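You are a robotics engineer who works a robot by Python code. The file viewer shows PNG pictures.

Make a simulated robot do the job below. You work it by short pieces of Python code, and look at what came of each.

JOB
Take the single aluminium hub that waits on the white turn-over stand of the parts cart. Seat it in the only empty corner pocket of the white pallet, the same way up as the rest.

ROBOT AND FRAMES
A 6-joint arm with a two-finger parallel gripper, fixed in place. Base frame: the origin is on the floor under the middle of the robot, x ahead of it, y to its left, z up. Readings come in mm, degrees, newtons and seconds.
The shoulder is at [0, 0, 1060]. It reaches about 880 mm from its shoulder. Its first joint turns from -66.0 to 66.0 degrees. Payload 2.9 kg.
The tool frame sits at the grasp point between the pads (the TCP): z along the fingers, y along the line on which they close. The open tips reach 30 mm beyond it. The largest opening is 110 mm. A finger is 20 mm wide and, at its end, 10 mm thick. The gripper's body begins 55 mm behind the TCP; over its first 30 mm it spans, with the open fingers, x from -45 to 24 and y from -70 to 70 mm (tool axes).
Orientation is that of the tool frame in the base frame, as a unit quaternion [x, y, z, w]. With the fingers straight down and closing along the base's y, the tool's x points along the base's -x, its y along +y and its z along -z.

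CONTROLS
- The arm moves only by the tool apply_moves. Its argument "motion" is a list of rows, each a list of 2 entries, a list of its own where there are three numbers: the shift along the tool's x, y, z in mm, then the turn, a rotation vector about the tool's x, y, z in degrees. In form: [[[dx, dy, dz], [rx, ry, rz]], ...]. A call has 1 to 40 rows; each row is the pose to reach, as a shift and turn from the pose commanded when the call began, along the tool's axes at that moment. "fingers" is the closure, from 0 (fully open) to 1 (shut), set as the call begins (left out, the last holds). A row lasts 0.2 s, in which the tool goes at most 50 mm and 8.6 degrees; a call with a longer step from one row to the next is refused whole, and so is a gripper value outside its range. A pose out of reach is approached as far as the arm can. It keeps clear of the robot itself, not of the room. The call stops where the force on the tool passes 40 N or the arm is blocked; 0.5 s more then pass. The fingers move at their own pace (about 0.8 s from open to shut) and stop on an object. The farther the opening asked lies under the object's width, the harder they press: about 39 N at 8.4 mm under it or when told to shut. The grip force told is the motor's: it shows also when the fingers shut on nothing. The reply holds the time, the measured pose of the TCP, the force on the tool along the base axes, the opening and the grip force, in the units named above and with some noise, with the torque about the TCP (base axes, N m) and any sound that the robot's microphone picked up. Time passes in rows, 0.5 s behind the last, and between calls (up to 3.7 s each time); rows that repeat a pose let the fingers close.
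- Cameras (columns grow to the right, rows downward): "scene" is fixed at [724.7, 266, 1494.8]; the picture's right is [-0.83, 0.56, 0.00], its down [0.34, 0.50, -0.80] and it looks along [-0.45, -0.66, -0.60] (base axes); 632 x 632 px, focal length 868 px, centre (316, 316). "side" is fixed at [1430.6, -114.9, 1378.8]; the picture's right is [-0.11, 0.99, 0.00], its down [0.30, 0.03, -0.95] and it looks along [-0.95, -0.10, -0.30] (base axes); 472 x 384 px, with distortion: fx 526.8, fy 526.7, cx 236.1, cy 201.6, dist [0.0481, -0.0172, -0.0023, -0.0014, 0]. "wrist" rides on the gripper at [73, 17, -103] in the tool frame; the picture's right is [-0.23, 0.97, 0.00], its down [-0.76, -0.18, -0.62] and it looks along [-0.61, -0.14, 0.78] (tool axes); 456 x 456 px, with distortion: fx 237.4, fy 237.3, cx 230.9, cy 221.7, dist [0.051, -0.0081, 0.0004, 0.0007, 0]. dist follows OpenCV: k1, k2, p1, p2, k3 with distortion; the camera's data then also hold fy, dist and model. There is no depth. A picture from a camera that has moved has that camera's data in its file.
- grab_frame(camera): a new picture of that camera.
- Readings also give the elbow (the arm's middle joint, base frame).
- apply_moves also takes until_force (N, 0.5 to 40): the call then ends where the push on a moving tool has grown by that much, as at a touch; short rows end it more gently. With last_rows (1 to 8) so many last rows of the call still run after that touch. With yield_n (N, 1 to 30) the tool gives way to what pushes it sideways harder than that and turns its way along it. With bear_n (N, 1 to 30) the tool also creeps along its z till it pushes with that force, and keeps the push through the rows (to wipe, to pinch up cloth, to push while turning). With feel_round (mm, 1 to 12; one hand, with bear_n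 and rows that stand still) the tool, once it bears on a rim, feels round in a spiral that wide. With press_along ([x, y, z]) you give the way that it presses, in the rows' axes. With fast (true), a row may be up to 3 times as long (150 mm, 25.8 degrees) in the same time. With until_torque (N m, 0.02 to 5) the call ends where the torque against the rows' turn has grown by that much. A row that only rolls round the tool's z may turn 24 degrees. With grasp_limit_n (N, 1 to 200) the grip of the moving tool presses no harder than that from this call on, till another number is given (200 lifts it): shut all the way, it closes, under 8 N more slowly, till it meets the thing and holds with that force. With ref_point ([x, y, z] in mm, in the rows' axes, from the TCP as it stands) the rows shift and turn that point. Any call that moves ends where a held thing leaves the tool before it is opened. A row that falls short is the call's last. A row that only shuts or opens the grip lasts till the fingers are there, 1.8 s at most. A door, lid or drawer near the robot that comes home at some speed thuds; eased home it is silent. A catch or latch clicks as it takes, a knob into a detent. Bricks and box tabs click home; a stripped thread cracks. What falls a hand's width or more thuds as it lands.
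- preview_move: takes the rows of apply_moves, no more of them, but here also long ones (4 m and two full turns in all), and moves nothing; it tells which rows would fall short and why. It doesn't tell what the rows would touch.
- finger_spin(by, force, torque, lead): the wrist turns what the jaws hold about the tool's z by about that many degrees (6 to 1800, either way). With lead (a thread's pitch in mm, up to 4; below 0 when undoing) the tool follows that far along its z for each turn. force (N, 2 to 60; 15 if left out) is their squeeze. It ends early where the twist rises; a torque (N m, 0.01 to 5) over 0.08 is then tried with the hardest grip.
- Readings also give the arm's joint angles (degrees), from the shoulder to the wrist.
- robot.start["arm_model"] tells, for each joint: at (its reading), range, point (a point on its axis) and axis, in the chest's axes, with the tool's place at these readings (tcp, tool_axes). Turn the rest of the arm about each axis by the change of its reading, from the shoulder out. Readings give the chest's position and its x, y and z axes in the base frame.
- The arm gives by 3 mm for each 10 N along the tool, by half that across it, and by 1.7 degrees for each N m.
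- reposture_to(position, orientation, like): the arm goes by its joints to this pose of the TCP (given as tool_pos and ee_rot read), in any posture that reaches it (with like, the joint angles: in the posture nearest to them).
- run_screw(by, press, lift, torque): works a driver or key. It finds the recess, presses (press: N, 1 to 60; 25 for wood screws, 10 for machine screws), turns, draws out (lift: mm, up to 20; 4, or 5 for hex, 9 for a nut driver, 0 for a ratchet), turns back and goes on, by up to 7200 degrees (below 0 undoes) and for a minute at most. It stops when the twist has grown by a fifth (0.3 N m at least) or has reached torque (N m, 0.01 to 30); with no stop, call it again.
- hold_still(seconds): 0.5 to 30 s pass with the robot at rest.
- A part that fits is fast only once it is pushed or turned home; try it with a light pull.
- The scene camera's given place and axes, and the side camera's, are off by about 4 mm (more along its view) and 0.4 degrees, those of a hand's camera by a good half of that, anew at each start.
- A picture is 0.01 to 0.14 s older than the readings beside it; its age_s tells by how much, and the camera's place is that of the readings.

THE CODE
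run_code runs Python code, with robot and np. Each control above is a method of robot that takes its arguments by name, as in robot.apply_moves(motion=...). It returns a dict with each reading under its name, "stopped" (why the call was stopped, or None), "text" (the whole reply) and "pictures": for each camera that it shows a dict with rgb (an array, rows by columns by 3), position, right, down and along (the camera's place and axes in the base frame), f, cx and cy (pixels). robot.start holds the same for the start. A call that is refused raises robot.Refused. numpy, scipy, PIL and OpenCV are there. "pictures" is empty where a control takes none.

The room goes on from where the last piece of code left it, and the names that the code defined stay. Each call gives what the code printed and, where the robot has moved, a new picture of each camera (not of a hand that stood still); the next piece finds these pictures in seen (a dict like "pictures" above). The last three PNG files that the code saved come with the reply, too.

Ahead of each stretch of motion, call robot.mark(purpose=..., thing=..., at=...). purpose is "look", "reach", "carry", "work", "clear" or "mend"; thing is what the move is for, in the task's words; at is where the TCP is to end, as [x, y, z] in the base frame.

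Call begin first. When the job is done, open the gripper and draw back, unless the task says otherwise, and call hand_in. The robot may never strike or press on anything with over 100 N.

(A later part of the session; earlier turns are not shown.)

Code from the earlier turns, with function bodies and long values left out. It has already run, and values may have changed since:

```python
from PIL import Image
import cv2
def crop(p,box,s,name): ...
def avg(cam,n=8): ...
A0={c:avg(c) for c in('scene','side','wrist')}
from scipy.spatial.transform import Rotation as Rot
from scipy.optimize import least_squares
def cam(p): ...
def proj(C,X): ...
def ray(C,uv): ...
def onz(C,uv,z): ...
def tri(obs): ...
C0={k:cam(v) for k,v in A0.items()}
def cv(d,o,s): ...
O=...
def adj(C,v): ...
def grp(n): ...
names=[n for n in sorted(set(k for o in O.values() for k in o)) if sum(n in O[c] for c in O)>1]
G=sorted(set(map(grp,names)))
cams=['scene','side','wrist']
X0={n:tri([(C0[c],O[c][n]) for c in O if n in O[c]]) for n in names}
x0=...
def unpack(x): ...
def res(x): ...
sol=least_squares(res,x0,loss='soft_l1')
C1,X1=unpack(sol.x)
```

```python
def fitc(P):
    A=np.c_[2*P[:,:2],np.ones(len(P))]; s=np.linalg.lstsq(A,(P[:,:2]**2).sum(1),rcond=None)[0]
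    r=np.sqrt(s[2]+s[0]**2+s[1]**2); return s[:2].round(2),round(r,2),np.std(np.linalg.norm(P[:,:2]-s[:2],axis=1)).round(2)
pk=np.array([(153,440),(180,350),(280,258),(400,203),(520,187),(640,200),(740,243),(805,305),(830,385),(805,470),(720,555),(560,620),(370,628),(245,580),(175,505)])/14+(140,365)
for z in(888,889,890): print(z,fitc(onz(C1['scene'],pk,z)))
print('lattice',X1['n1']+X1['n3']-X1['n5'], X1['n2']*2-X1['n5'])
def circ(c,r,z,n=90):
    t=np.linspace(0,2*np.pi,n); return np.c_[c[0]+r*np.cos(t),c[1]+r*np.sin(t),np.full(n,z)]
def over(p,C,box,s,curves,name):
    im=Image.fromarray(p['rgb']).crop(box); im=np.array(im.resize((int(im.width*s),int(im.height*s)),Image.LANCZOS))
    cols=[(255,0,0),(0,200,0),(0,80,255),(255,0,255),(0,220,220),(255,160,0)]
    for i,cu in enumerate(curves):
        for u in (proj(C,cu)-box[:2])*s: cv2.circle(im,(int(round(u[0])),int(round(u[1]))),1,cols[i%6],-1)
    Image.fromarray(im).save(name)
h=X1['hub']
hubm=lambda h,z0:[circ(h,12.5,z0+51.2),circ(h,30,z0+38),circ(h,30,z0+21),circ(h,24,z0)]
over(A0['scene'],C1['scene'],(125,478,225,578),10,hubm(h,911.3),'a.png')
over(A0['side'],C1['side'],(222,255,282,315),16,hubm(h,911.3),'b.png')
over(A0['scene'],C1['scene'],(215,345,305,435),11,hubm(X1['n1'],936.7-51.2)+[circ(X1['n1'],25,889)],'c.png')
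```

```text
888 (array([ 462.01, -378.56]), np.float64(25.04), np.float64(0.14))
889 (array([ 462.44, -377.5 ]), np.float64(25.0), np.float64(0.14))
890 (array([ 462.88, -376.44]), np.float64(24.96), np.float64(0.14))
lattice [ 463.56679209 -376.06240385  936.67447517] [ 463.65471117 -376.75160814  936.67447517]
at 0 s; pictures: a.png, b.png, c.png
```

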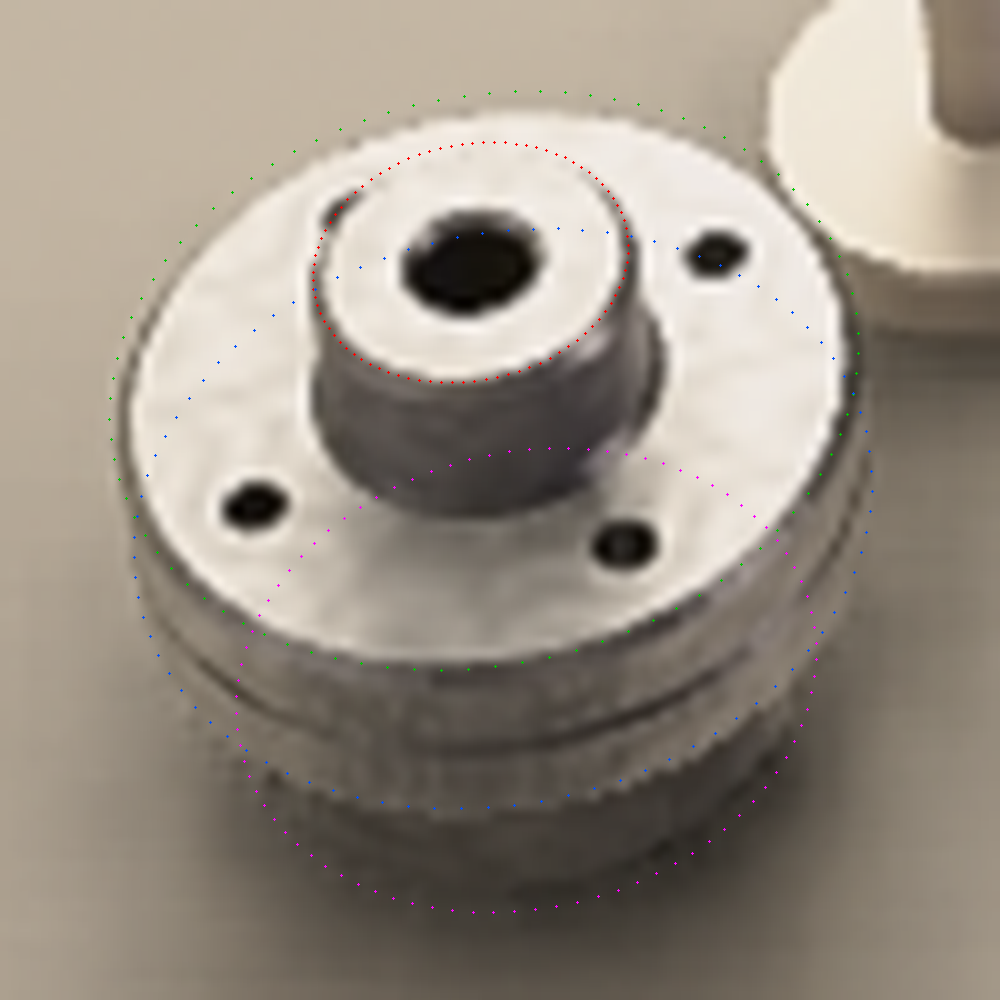

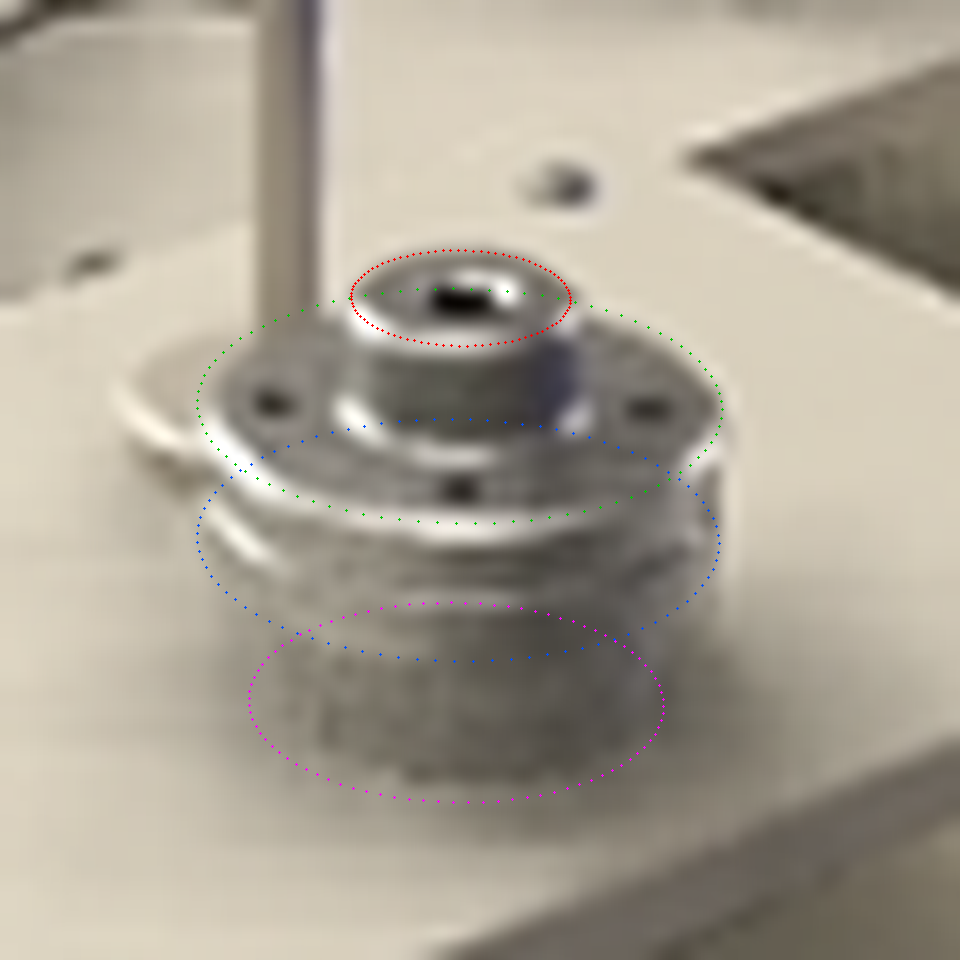

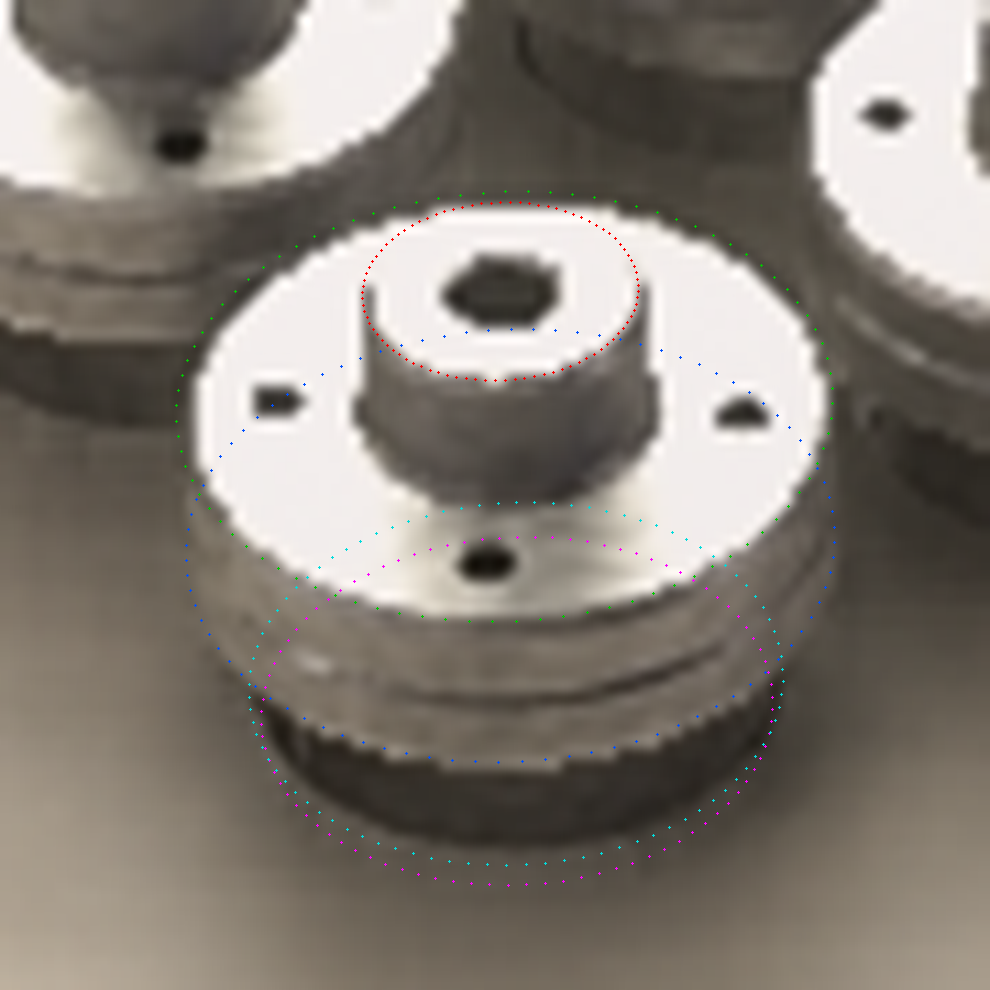

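```python
Rt=np.diag([-1.,1,-1])
cmd=np.array([420.3,-183.1,1218.2])
def bez(pts,n=400):
    pts=np.array(pts,float); t=np.linspace(0,1,n)[:,None,None]; Q=np.repeat(pts[None],n,0)
    while Q.shape[1]>1: Q=Q[:,:-1]*(1-t)+Q[:,1:]*t
    return Q[:,0]
def rows_for(path,step=42,nmin=2):
    s=np.r_[0,np.cumsum(np.linalg.norm(np.diff(path,axis=0),axis=1))]
    n=max(nmin,int(np.ceil(s[-1]*np.pi/2/step))); u=(1-np.cos(np.pi*np.arange(1,n+1)/n))/2*s[-1]
    W=np.c_[[np.interp(u,s,path[:,i]) for i in range(3)]].T
    return [[(Rt@(w-cmd)).round(2).tolist(),[0,0,0]] for w in W]
def go(ctrl,step=42,**kw):
    global cmd
    path=bez([cmd]+list(ctrl)); r=robot.apply_moves(motion=rows_for(path,step),**kw)
    cmd=path[-1].copy() if not r['stopped'] else np.array(r['tool_pos'])
    print(r['text']); return r
tgt=[556.5,-182.1,1020]
ctrl=[[556.5,-182.1,1110],tgt]
print(robot.preview_move(motion=rows_for(bez([cmd]+ctrl)))['text'])
robot.mark(purpose='reach',thing='aluminium hub on the turn-over stand',at=[556.5,-182.1,954])
r=go(ctrl,fingers=0.2)
A1={c:avg(c) for c in('scene','side','wrist')}
crop(A1['wrist'],(0,0,456,300),3,'a.png')
```

```text
every row is in reach
t: 2.5
tool_pos: [556.1, -183.4, 1022.1]
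ee_rot: [-0.001, 1.0, 0.0, -0.001]
ft_force: [0.7, -0.4, -0.2]
ft_torque: [-0.01, 0.0, -0.02]
width: 88.1
finger_force: 0.0
joint angles: [18.2, 45.2, 0.0, 63.9, 0.0, 71.0, -18.2]
elbow: [266.5, -88.6, 1298.0]
joints allow a turn about the tool's z of: [190.0, -150.0]
chest position: [0.4, -0.0, 1059.2]
chest axes: [[1.0, 0.0, 0.0], [0.0, 1.0, 0.0], [0.0, 0.0, 1.0]]
at 2 s; pictures: scene, wrist, side, a.png
```

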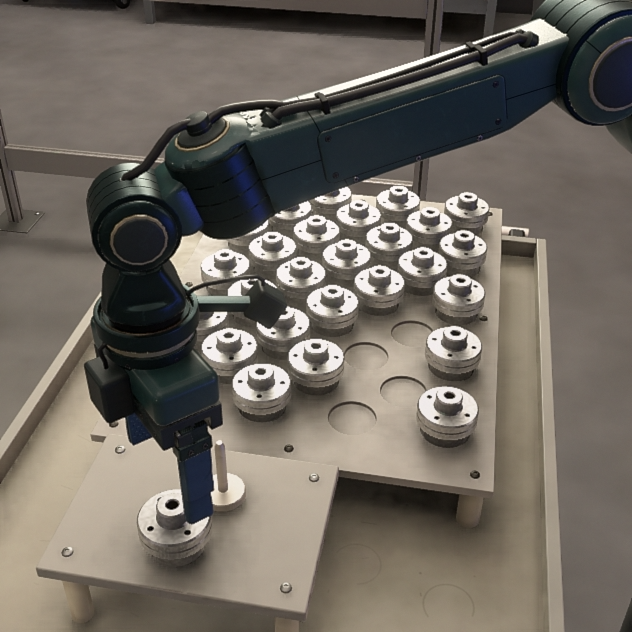

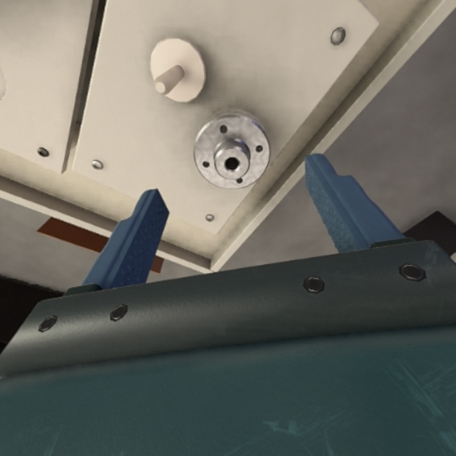

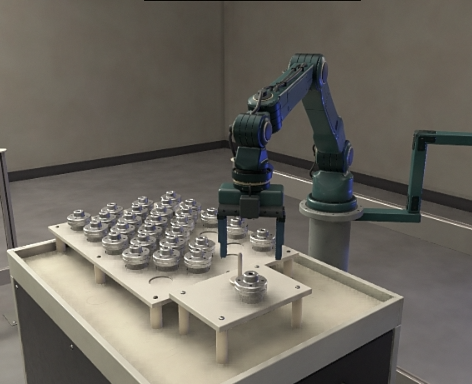

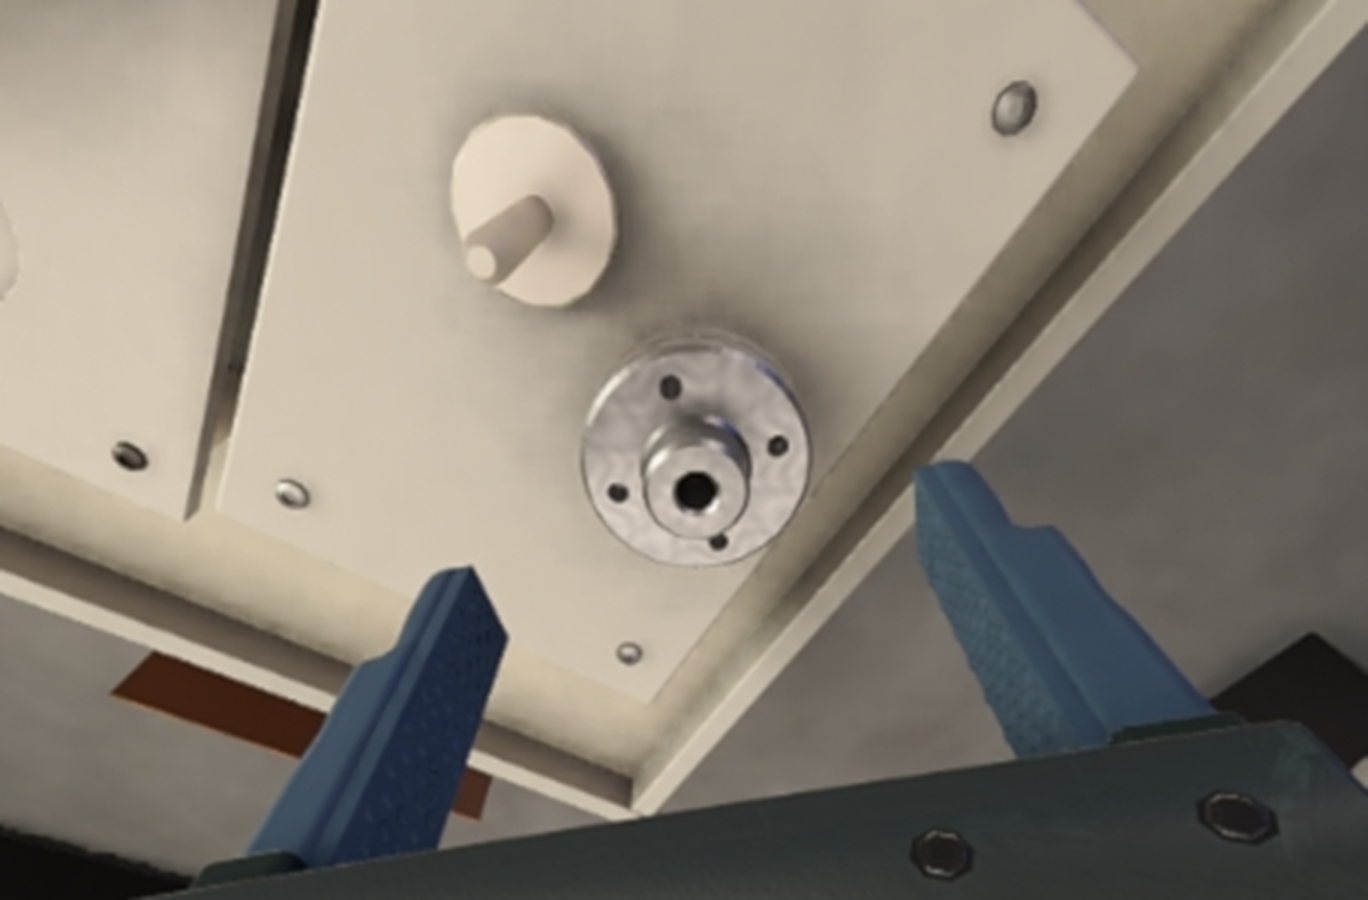

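```python
g=robot.grab_frame(camera='wrist'); print(g['text'])
print({k:v for k,v in A1['wrist'].items() if not k.startswith('rgb')})
C0['w1']=cam(A1['wrist'])
O['w1']=cv(dict(sA=(292,493),sC=(629,653),sD=(1014,108),p1=(129,456),hub=(696,493),pin=(481,262),cD=(1137,70),cA=(218,509),cC=(649,703),pc=(186,520),h1=(670,387),h2=(778,446),h3=(718,541),h4=(618,492)),(0,0),3)
Cw=adj(C0['w1'],sol.x[12:18])
for n in O['w1']: print(n,(proj(Cw,X1[n])[0]-O['w1'][n]).round(1),(onz(Cw,O['w1'][n],X1[n][2])[0]-X1[n]).round(1))
def unpack(x):
    Cs={c:adj(C0[c],x[6*i:6*i+6]) for c in O for i in [0 if c=='scene' else 1 if c=='side' else 2]}
    z=dict(zip(G,x[18:18+len(G)])); xy=x[18+len(G):].reshape(-1,2)
    return Cs,{n:np.r_[xy[i],z[grp(n)]] for i,n in enumerate(names)}
cams=list(O)
sol2=least_squares(res,sol.x,loss='soft_l1'); C2,X2=unpack(sol2.x)
print(sol2.x[:18].reshape(3,6).round(2), np.sqrt(np.mean(res(sol2.x)**2)))
for n in('hub','h1','h2','h3','h4','n1','n2','n3','n5','cA','pc','pin'): print(n,X2[n].round(1))
print(np.mean([X2[k] for k in('h1','h2','h3','h4')],0))
T=np.array(g.get('tool_pos',r['tool_pos']))
tips=np.array([T+[sx*10,sy*w,-30] for sx in(-1,1) for sy in(-1,1) for w in(44.05,54.05)])
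print(proj(C2['w1'],tips)*3)
def rect(T,sy):
    c=np.array([T+[a*10,sy*w,-30] for a,w in((-1,44),(1,44),(1,54),(-1,54),(-1,44))])
    return np.concatenate([np.linspace(c[i],c[i+1],15) for i in range(4)])
over(A1['scene'],C2['scene'],(110,400,250,540),7,[rect(T,1),rect(T,-1)],'a.png')
over(A1['side'],C2['side'],(205,210,305,310),9,[rect(T,1),rect(T,-1)],'b.png')
over(A1['wrist'],C2['w1'],(100,100,380,260),5,[rect(T,1),rect(T,-1)]+hubm(X2['hub'],X2['cA'][2]),'c.png')
```

```text
taken
{'position': array([ 483.1, -166.7, 1125.8]), 'right': array([0.2257, 0.9742, 0.    ]), 'down': array([ 0.7624, -0.1766,  0.6225]), 'along': array([ 0.6065, -0.1405, -0.7826]), 'f': 237.4, 'cx': 230.9, 'cy': 221.7, 'fy': 237.3, 'dist': array([ 0.051 , -0.0081,  0.0004,  0.0007,  0.    ]), 'model': 'radial', 'age_s': 0.027}
sA [ 0.  -0.1] [ 0.1 -0.1  0. ]
sC [0.6 0.3] [-0.6 -0.5  0. ]
sD [ 2.2 -0.9] [ 0.1 -1.4  0. ]
p1 [ 0.3 -0.3] [ 0.2 -0.5  0. ]
hub [ 0.6 -0.5] [ 0.3 -0.5  0. ]
pin [ 2.  -0.7] [ 0.1 -1.1  0. ]
cD [ 3.3 -3.2] [ 1.2 -1.8  0. ]
cA [ 0.  -0.2] [ 0.1 -0.1  0. ]
cC [-0.5 -0.4] [0.8 0.4 0. ]
pc [-1.8 -1.3] [1.7 0.8 0. ]
h1 [ 1.8 -0.3] [-0.1 -1.3  0. ]
h2 [1.4 0.2] [-0.4 -1.   0. ]
h3 [1.5 0.2] [-0.5 -1.2  0. ]
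h4 [0.7 0.5] [-0.5 -0.4  0. ]
[[-1.72 -0.53 -6.13 -0.27 -0.49  0.16]
 [-1.17 -1.86 -1.92  0.09 -0.01  0.04]
 [ 0.29 -2.03  0.88 -0.08  0.21 -0.  ]] 0.7909062927476923
hub [ 555.5 -183.2  961.4]
h1 [ 533.9 -184.3  947.7]
h2 [ 554.2 -161.5  947.7]
h3 [ 577.  -181.6  947.7]
h4 [ 556.8 -204.5  947.7]
n1 [ 394.9 -311.7  935.2]
n2 [ 392.  -381.3  935.2]
n3 [ 389.  -450.3  935.2]
n5 [ 322.4 -383.8  935.2]
cA [ 550.4 -339.5  909.9]
pc [ 558.4 -370.9  888.2]
pin [ 496.9 -209.1  977.1]
[ 555.49791775 -182.99939949  947.73927217]
[[480.49620339 559.60074261]
 [436.27970004 568.76176255]
 [906.58034007 468.5138776 ]
 [960.82706006 456.56609084]
 [516.66700455 634.58078828]
 [475.56797802 642.51115576]
 [910.65528598 557.57775429]
 [960.3905298  547.73616746]]
at 2 s; pictures: a.png, b.png, c.png
```

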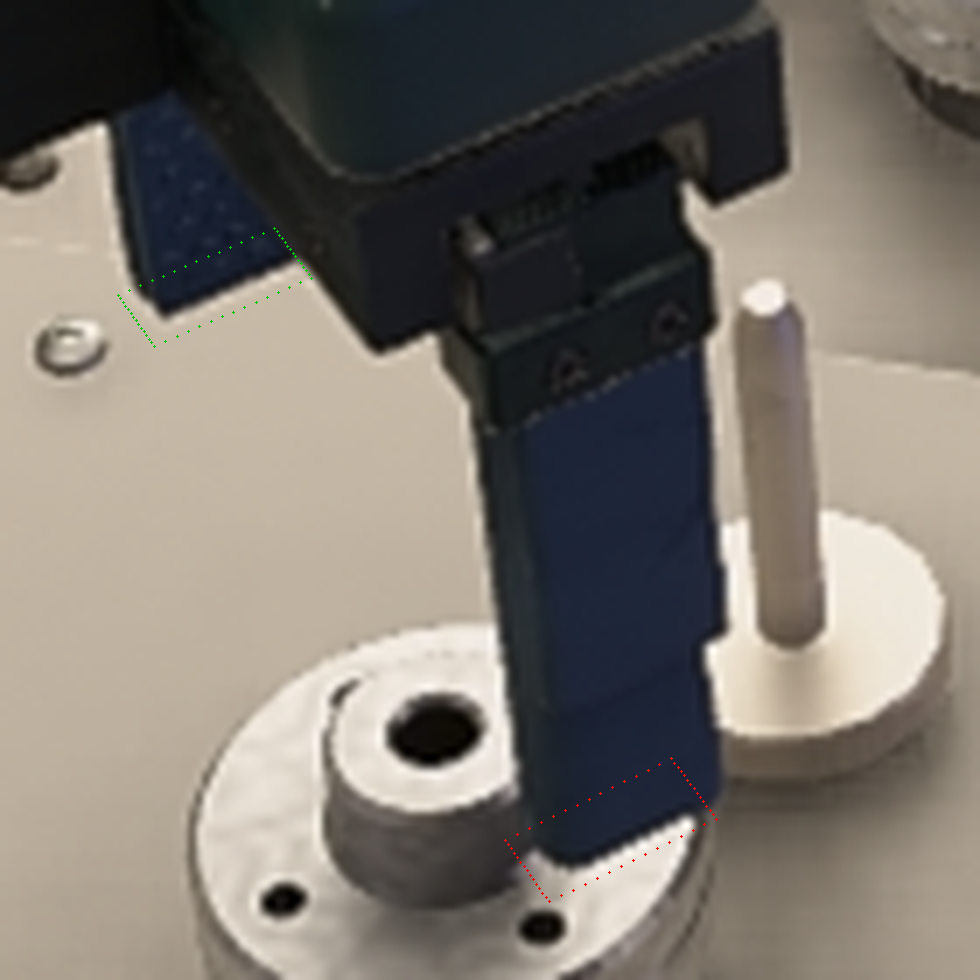

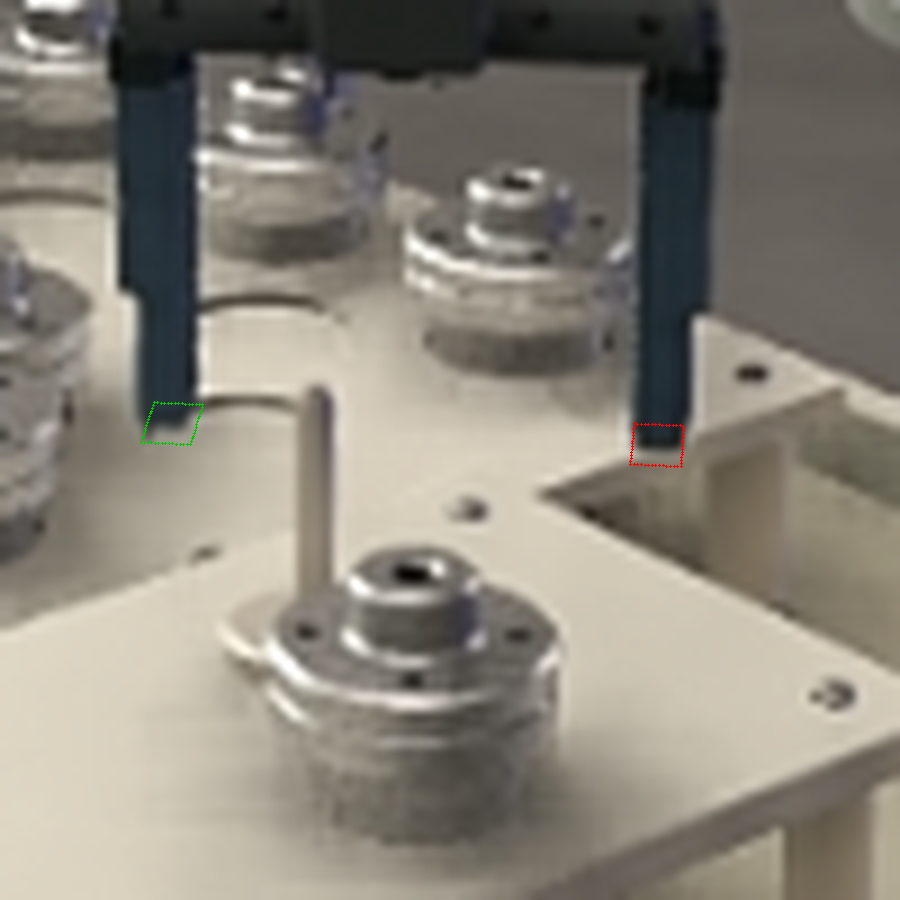

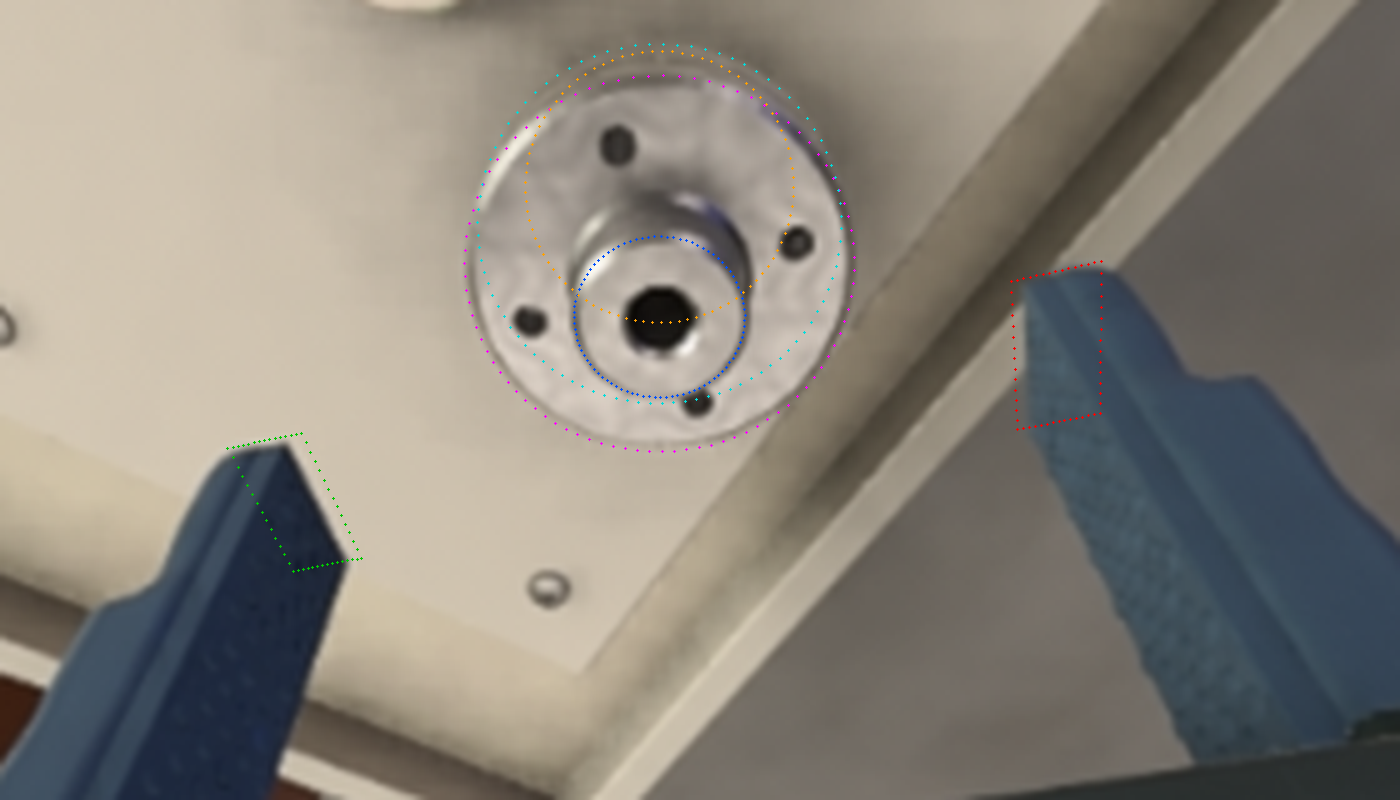

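```python
robot.mark(purpose='reach',thing='aluminium hub on the turn-over stand',at=[555.7,-183.1,951.5])
r=go([cmd+[-0.4,0.0,-70]],step=25)
r=robot.apply_moves(motion=[[[0,0,0],[0,0,0]]],fingers=1.0,grasp_limit_n=35); print(r['text']); rg=r
A2={c:avg(c) for c in('scene','side','wrist')}
crop(A2['wrist'],(100,100,380,330),4,'a.png'); crop(A2['side'],(205,220,305,320),9,'b.png')
```

```text
t: 3.8
tool_pos: [557.0, -181.6, 949.6]
ee_rot: [0.0, 1.0, 0.0, -0.001]
ft_force: [-0.3, -0.4, 0.8]
ft_torque: [0.02, 0.01, 0.03]
width: 88.1
finger_force: 0.1
joint angles: [18.2, 49.3, 0.0, 69.8, 0.0, 60.9, -18.2]
elbow: [282.2, -93.5, 1277.6]
joints allow a turn about the tool's z of: [190.0, -150.0]
chest position: [0.4, -0.0, 1059.2]
chest axes: [[1.0, 0.0, 0.0], [0.0, 1.0, 0.0], [0.0, 0.0, 1.0]]
t: 5.4
tool_pos: [557.1, -181.3, 949.6]
ee_rot: [-0.001, 1.0, 0.0, -0.001]
ft_force: [-0.1, 1.2, 0.0]
mean force: [0.07, 0.28, -0.09]
ft_torque: [0.01, -0.01, 0.03]
width: 59.4
finger_force: 35.3
joint angles: [18.2, 49.3, 0.0, 69.8, 0.0, 60.9, -18.2]
elbow: [282.2, -93.5, 1277.6]
joints allow a turn about the tool's z of: [190.0, -150.0]
chest position: [0.4, -0.0, 1059.2]
chest axes: [[1.0, 0.0, 0.0], [0.0, 1.0, 0.0], [0.0, 0.0, 1.0]]
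at 5 s; pictures: scene, wrist, side, a.png, b.png
```

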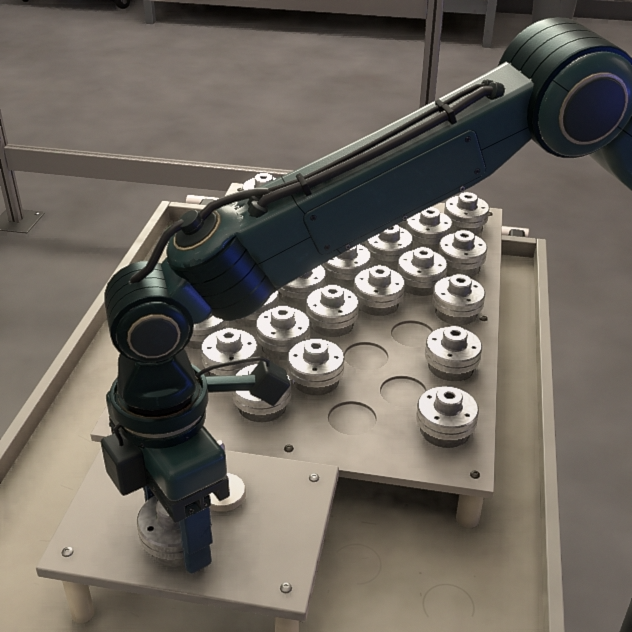

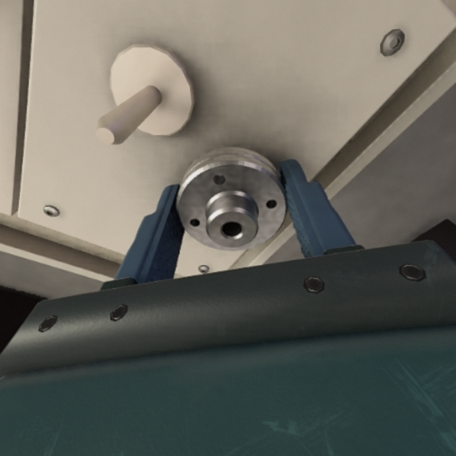

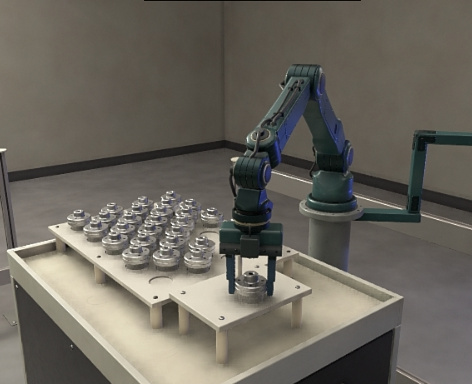

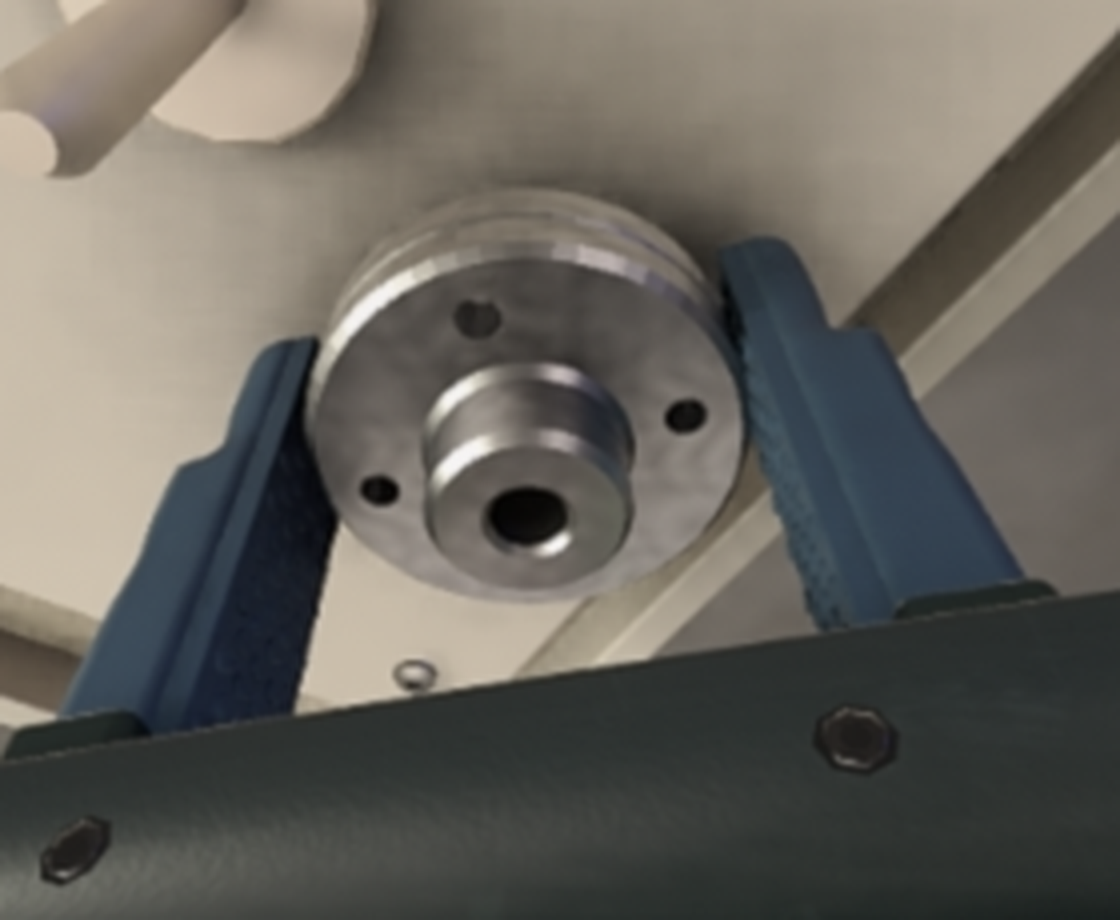

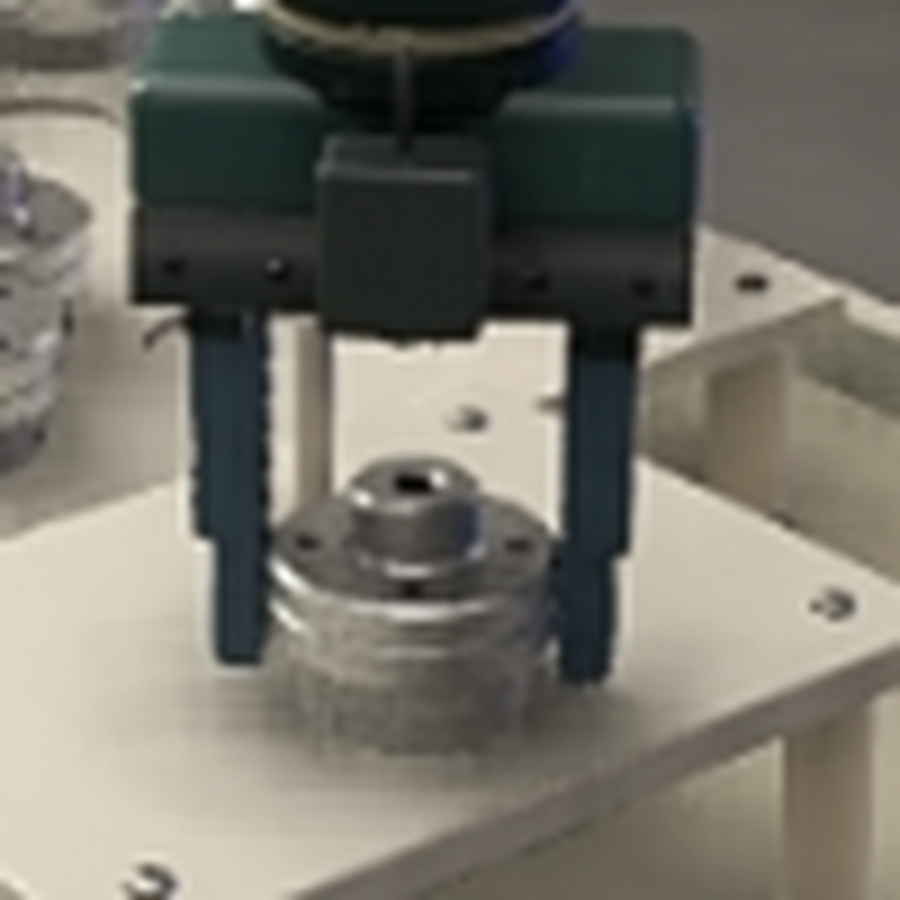

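```python
pk1=np.array([463.2,-376.4])-X1['hub'][:2]
pk2=(X2['n1']+X2['n3']-X2['n5']+X2['n2']*2-X2['n5'])[:2]/2-X2['hub'][:2]
d=(pk1+pk2)/2; print(pk1,pk2)
tgt=np.r_[cmd[:2]+d,982]
ctrl=[cmd+[0,0,100],cmd+[0,-20,125],np.r_[tgt[:2],1065],tgt]
path=bez([cmd]+ctrl)
dp=np.linalg.norm(path[:,:2]-X2['pin'][:2],axis=1); print('hub bottom near pin',(path[dp<55,2]-41).min(),'top',path[:,2].max())
pv=robot.preview_move(motion=rows_for(path,38))['text']; print(pv)
assert (path[dp<55,2]-41).min()>985 and 'every row' in pv
robot.mark(purpose='carry',thing='aluminium hub to the empty corner pocket of the pallet',at=[float(tgt[0]),float(tgt[1]),924.0])
r=go(ctrl,step=38)
A3={c:avg(c) for c in('scene','side','wrist')}
crop(A3['wrist'],(0,0,456,300),3,'a.png'); crop(A3['side'],(110,210,230,320),9,'b.png'); crop(A3['scene'],(90,270,300,460),5,'c.png')
print(cmd)
```

```text
[ -93.23966389 -194.06765646] [ -93.90134207 -195.34794026]
hub bottom near pin 985.6415236224402 top 1053.3593976168706
every row is in reach
t: 8.6
tool_pos: [462.8, -377.5, 983.7]
ee_rot: [-0.001, 1.0, 0.0, -0.001]
ft_force: [-0.1, 0.7, -2.5]
ft_torque: [0.02, 0.0, -0.02]
width: 59.4
finger_force: 35.0
joint angles: [39.1, 49.3, 0.0, 63.4, 0.0, 67.3, -39.1]
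elbow: [233.0, -187.4, 1276.0]
joints allow a turn about the tool's z of: [210.0, -130.0]
chest position: [0.4, -0.0, 1059.2]
chest axes: [[1.0, 0.0, 0.0], [0.0, 1.0, 0.0], [0.0, 0.0, 1.0]]
[ 462.52949702 -376.80779836  982.        ]
at 9 s; pictures: scene, wrist, side, a.png, b.png, c.png
```

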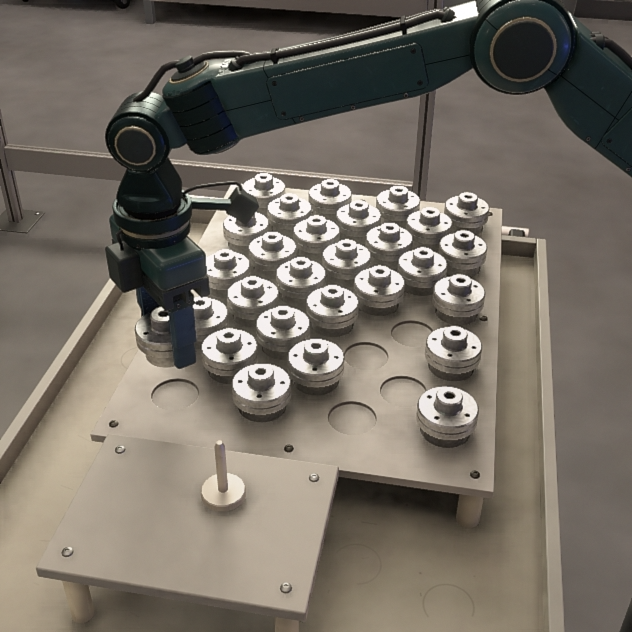

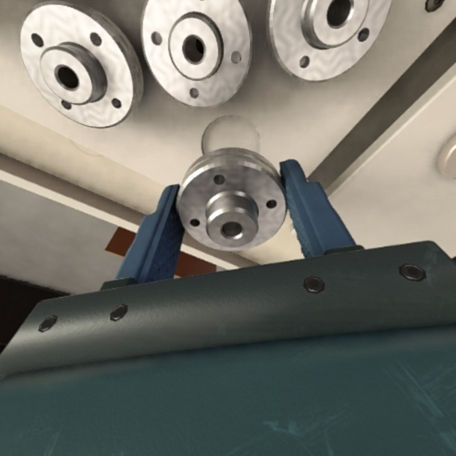

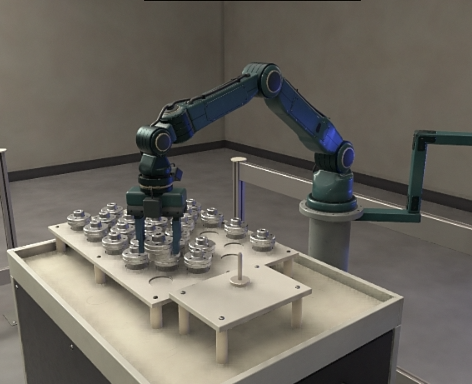

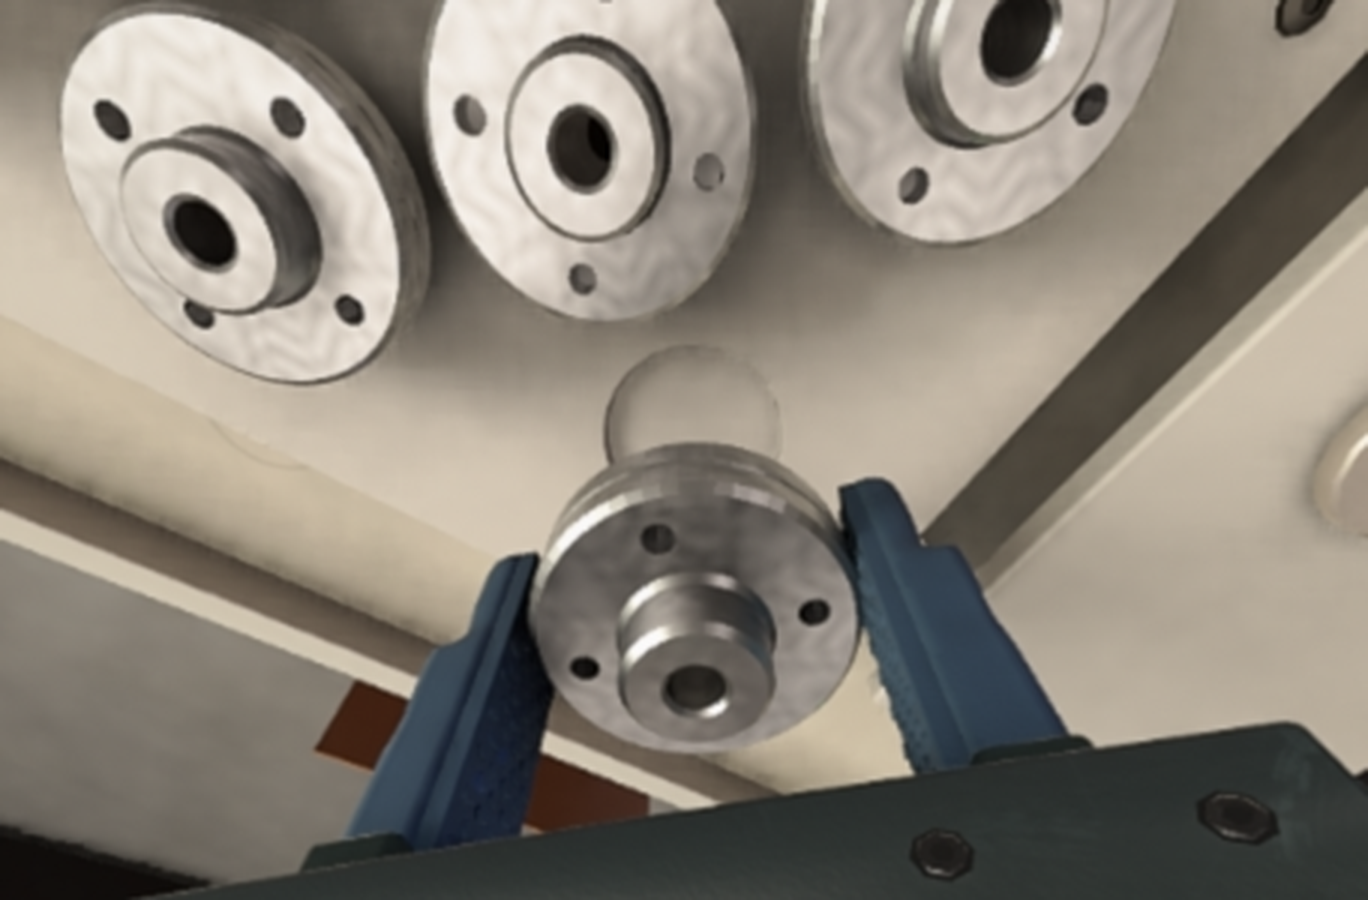

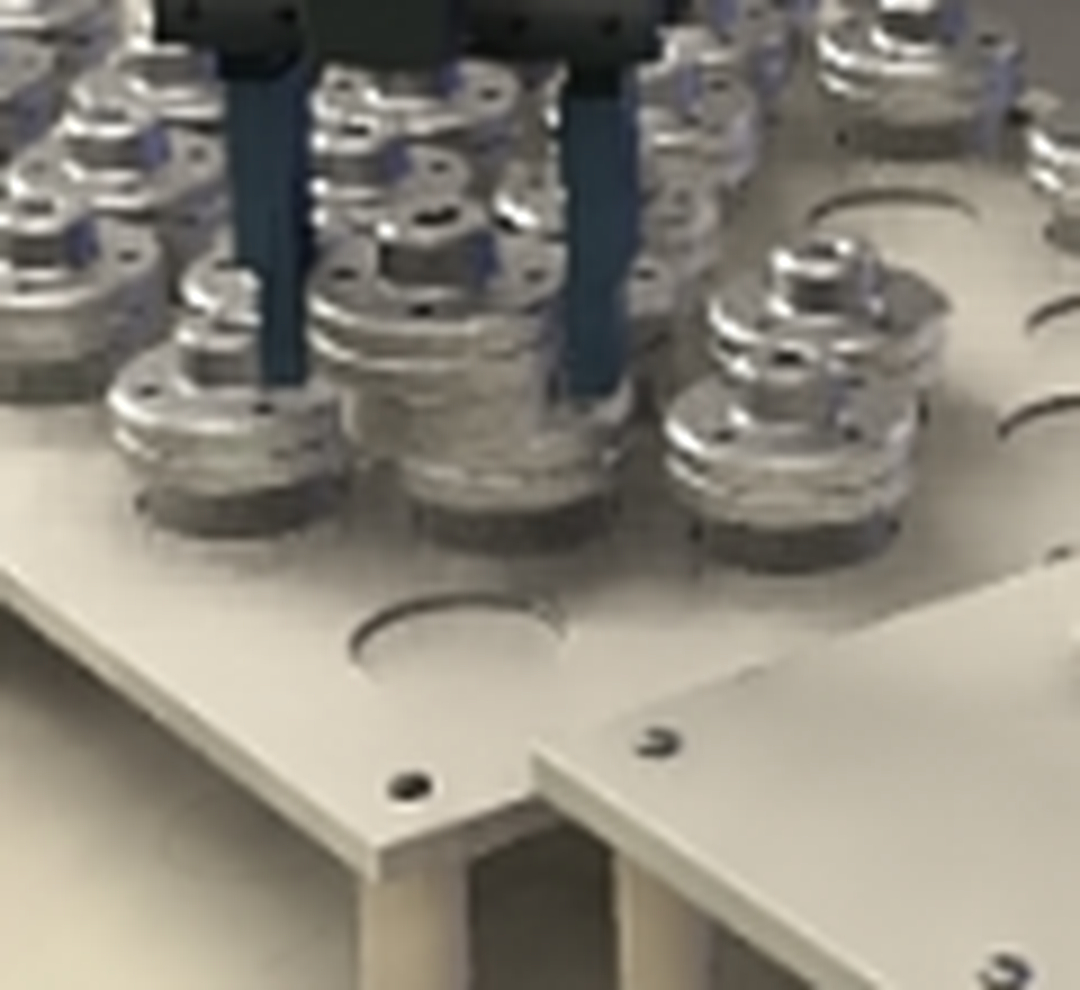

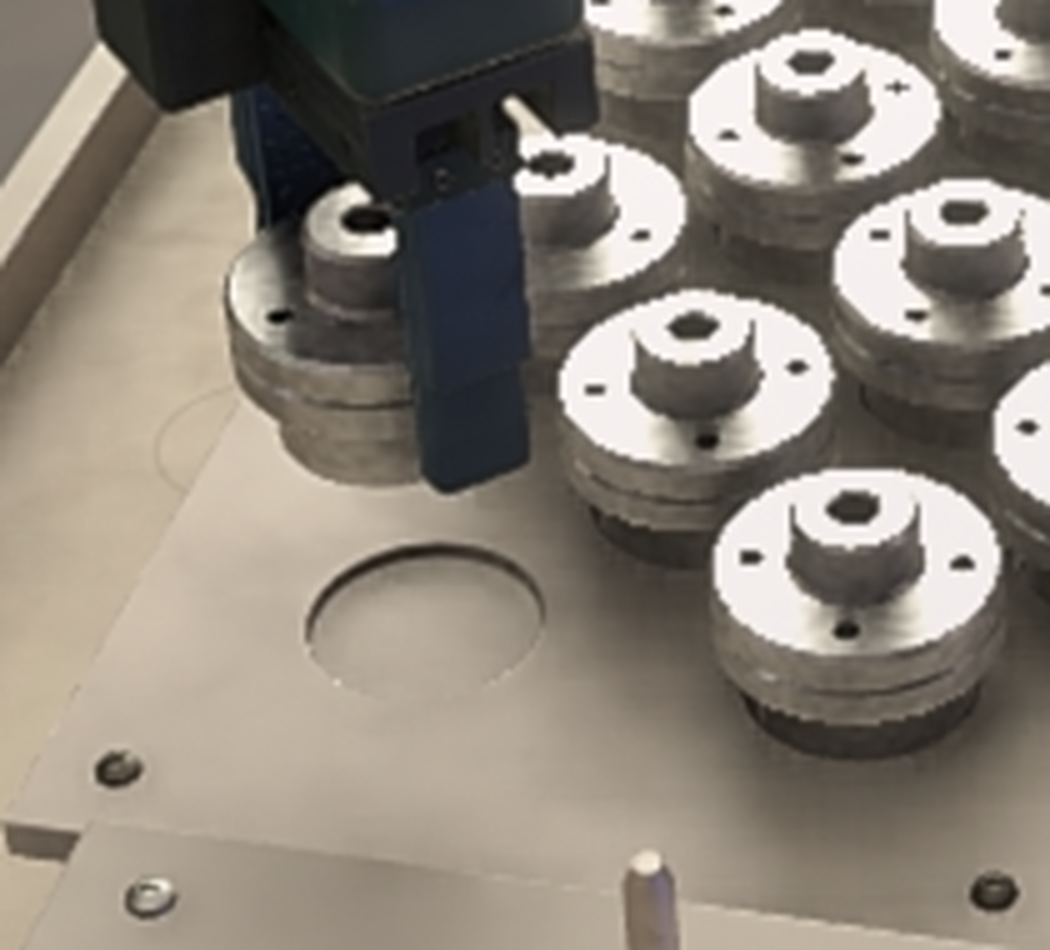

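```python
C0['w3']=cam(A3['wrist'])
O['w3']=cv(dict(K=(696,690),k1=(657,538),k2=(814,611),k4=(584,668),n1=(1020,35),n2=(583,149),n3=(200,232)),(0,0),3)
O['scene'].update(cv(dict(K=(367,218),k3=(279,316)),(90,270),5))
O['side'].update(cv(dict(K=(436,214),k3=(423,309),k4=(343,273),k2=(535,274)),(110,210),9))
rim={'scene':pk,'w3':np.array([(604,430),(612,395),(640,361),(690,344),(740,357),(770,390),(780,425),(609,460)])/3,
'side':np.array([(349,645),(375,614),(420,597),(470,592),(520,599),(566,628)])/9+(110,210),
'wrist':np.array([(590,700),(601,665),(645,647),(615,755),(680,784),(715,773)])/5}
cams=list(O); names=[n for n in sorted(set(k for o in O.values() for k in o)) if sum(n in O[c] for c in O)>1]; G=sorted(set(map(grp,names)))
X0={n:tri([(C0[c],O[c][n]) for c in O if n in O[c]]) for n in names}
W=[c for c in cams if c[0]=='w']
xa=np.r_[sol2.x[:18],[np.mean([X0[n][2] for n in names if grp(n)==g]) for g in G],np.concatenate([X0[n][:2] for n in names])]
def unp(x):
    Cs,X=unpack(x[:len(xa)]); e=x[len(xa):]
    for i,c in enumerate(W): Cs[c]=adj(Cs[c],e[4+6*i:10+6*i])
    return Cs,X,e
def res3(x):
    Cs,X,e=unp(x); r=[]
    for c in cams:
        ns=[n for n in names if n in O[c]]
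        r+=list(((proj(Cs[c],np.array([X[n] for n in ns]))-np.array([O[c][n] for n in ns]))/0.3).ravel())
    for c,u in rim.items(): r+=list((np.linalg.norm(onz(Cs[c],u,e[2])[:,:2]-e[:2],axis=1)-e[3])/dict(scene=.3,w3=.3,side=1.2,wrist=.7)[c])
    sg=np.array([2.5,2.5,4,.25,.25,.25])
    r+=list(x[:6]/sg)+list(x[6:12]/sg)+list(x[12:18]/(sg*.6))+list(e[4:]/np.tile([.8,.8,.8,.07,.07,.07],len(W)))
    return np.array(r)
s3=least_squares(res3,np.r_[xa,462,-377,889,25,np.zeros(6*len(W))],loss='soft_l1'); C3,X3,e=unp(s3.x)
print(s3.x[:18].reshape(3,6).round(2),e.round(2),np.sqrt(np.mean(res3(s3.x)**2)))
for n in('K','k1','k2','k3','k4','hub','n1','n2','n3','n5','cA','pc'): print(n,X3[n].round(1))
kc=np.mean([X3[k] for k in('k1','k2','k3','k4')],0); print(kc)
zb=X3['K'][2]-(X3['hub'][2]-X3['cA'][2])
over(A3['scene'],C3['scene'],(120,295,220,420),8,[circ(kc,29.7,kc[2]),circ(kc,23,zb),circ(e,e[3],e[2]),circ(kc,23,e[2])],'a.png')
over(A3['wrist'],C3['w3'],(160,100,300,260),6,[circ(kc,29.7,kc[2]),circ(kc,23,zb),circ(e,e[3],e[2]),circ(kc,23,e[2])],'b.png')
```

```text
[[-0.74 -0.42 -5.22 -0.22 -0.36  0.2 ]
 [-0.18 -1.42 -0.92  0.09  0.02  0.13]
 [-0.09 -0.93  1.32 -0.14 -0.02  0.02]] [ 4.6277e+02 -3.7665e+02  8.8935e+02  2.4890e+01 -2.3000e-01 -2.9000e-01
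  1.1300e+00  1.0000e-02  0.0000e+00  1.0000e-02  5.7000e-01 -2.7000e-01
  5.0000e-02 -1.0000e-02  1.0000e-02 -2.0000e-02 -2.9000e-01  3.3000e-01
 -8.3000e-01 -2.0000e-02 -2.0000e-02  1.0000e-02] 0.7394521878772562
K [ 464.3 -376.8  994.5]
Traceback (most recent call last):
  File "code10", line 28, in <module>
    for n in('K','k1','k2','k3','k4','hub','n1','n2','n3','n5','cA','pc'): print(n,X3[n].round(1))
                                                                                   ~~^^^
KeyError: 'k1'
at 9 s; pictures: none, as the robot has not moved
```

```python
X3['k1']=onz(C3['w3'],O['w3']['k1'],X3['k2'][2])[0]
for n in('K','k1','k2','k3','k4','hub','n1','n2','n3','n5','cA','pc'): print(n,X3[n].round(1))
kc=np.mean([X3[k] for k in('k1','k2','k3','k4')],0); print(kc)
zb=X3['K'][2]-(X3['hub'][2]-X3['cA'][2]); print(zb)
over(A3['scene'],C3['scene'],(120,295,220,420),8,[circ(kc,29.7,kc[2]),circ(kc,23,zb),circ(e,e[3],e[2]),circ(kc,23,e[2])],'a.png')
over(A3['wrist'],C3['w3'],(160,100,300,260),6,[circ(kc,29.7,kc[2]),circ(kc,23,zb),circ(e,e[3],e[2]),circ(kc,23,e[2])],'b.png')
```

```text
K [ 464.3 -376.8  994.5]
k1 [ 442.7 -378.3  981. ]
k2 [ 462.5 -355.4  981. ]
k3 [ 486.1 -374.8  981. ]
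k4 [ 465.6 -398.2  981. ]
hub [ 556.3 -182.4  961.6]
n1 [ 396.4 -310.6  935.5]
n2 [ 393.9 -379.9  935.5]
n3 [ 390.9 -448.9  935.5]
n5 [ 324.5 -382.7  935.5]
cA [ 551.5 -338.1  910.2]
pc [ 559.6 -369.6  888.1]
[ 464.25421794 -376.68243288  980.97133771]
943.046497915127
at 9 s; pictures: a.png, b.png
```

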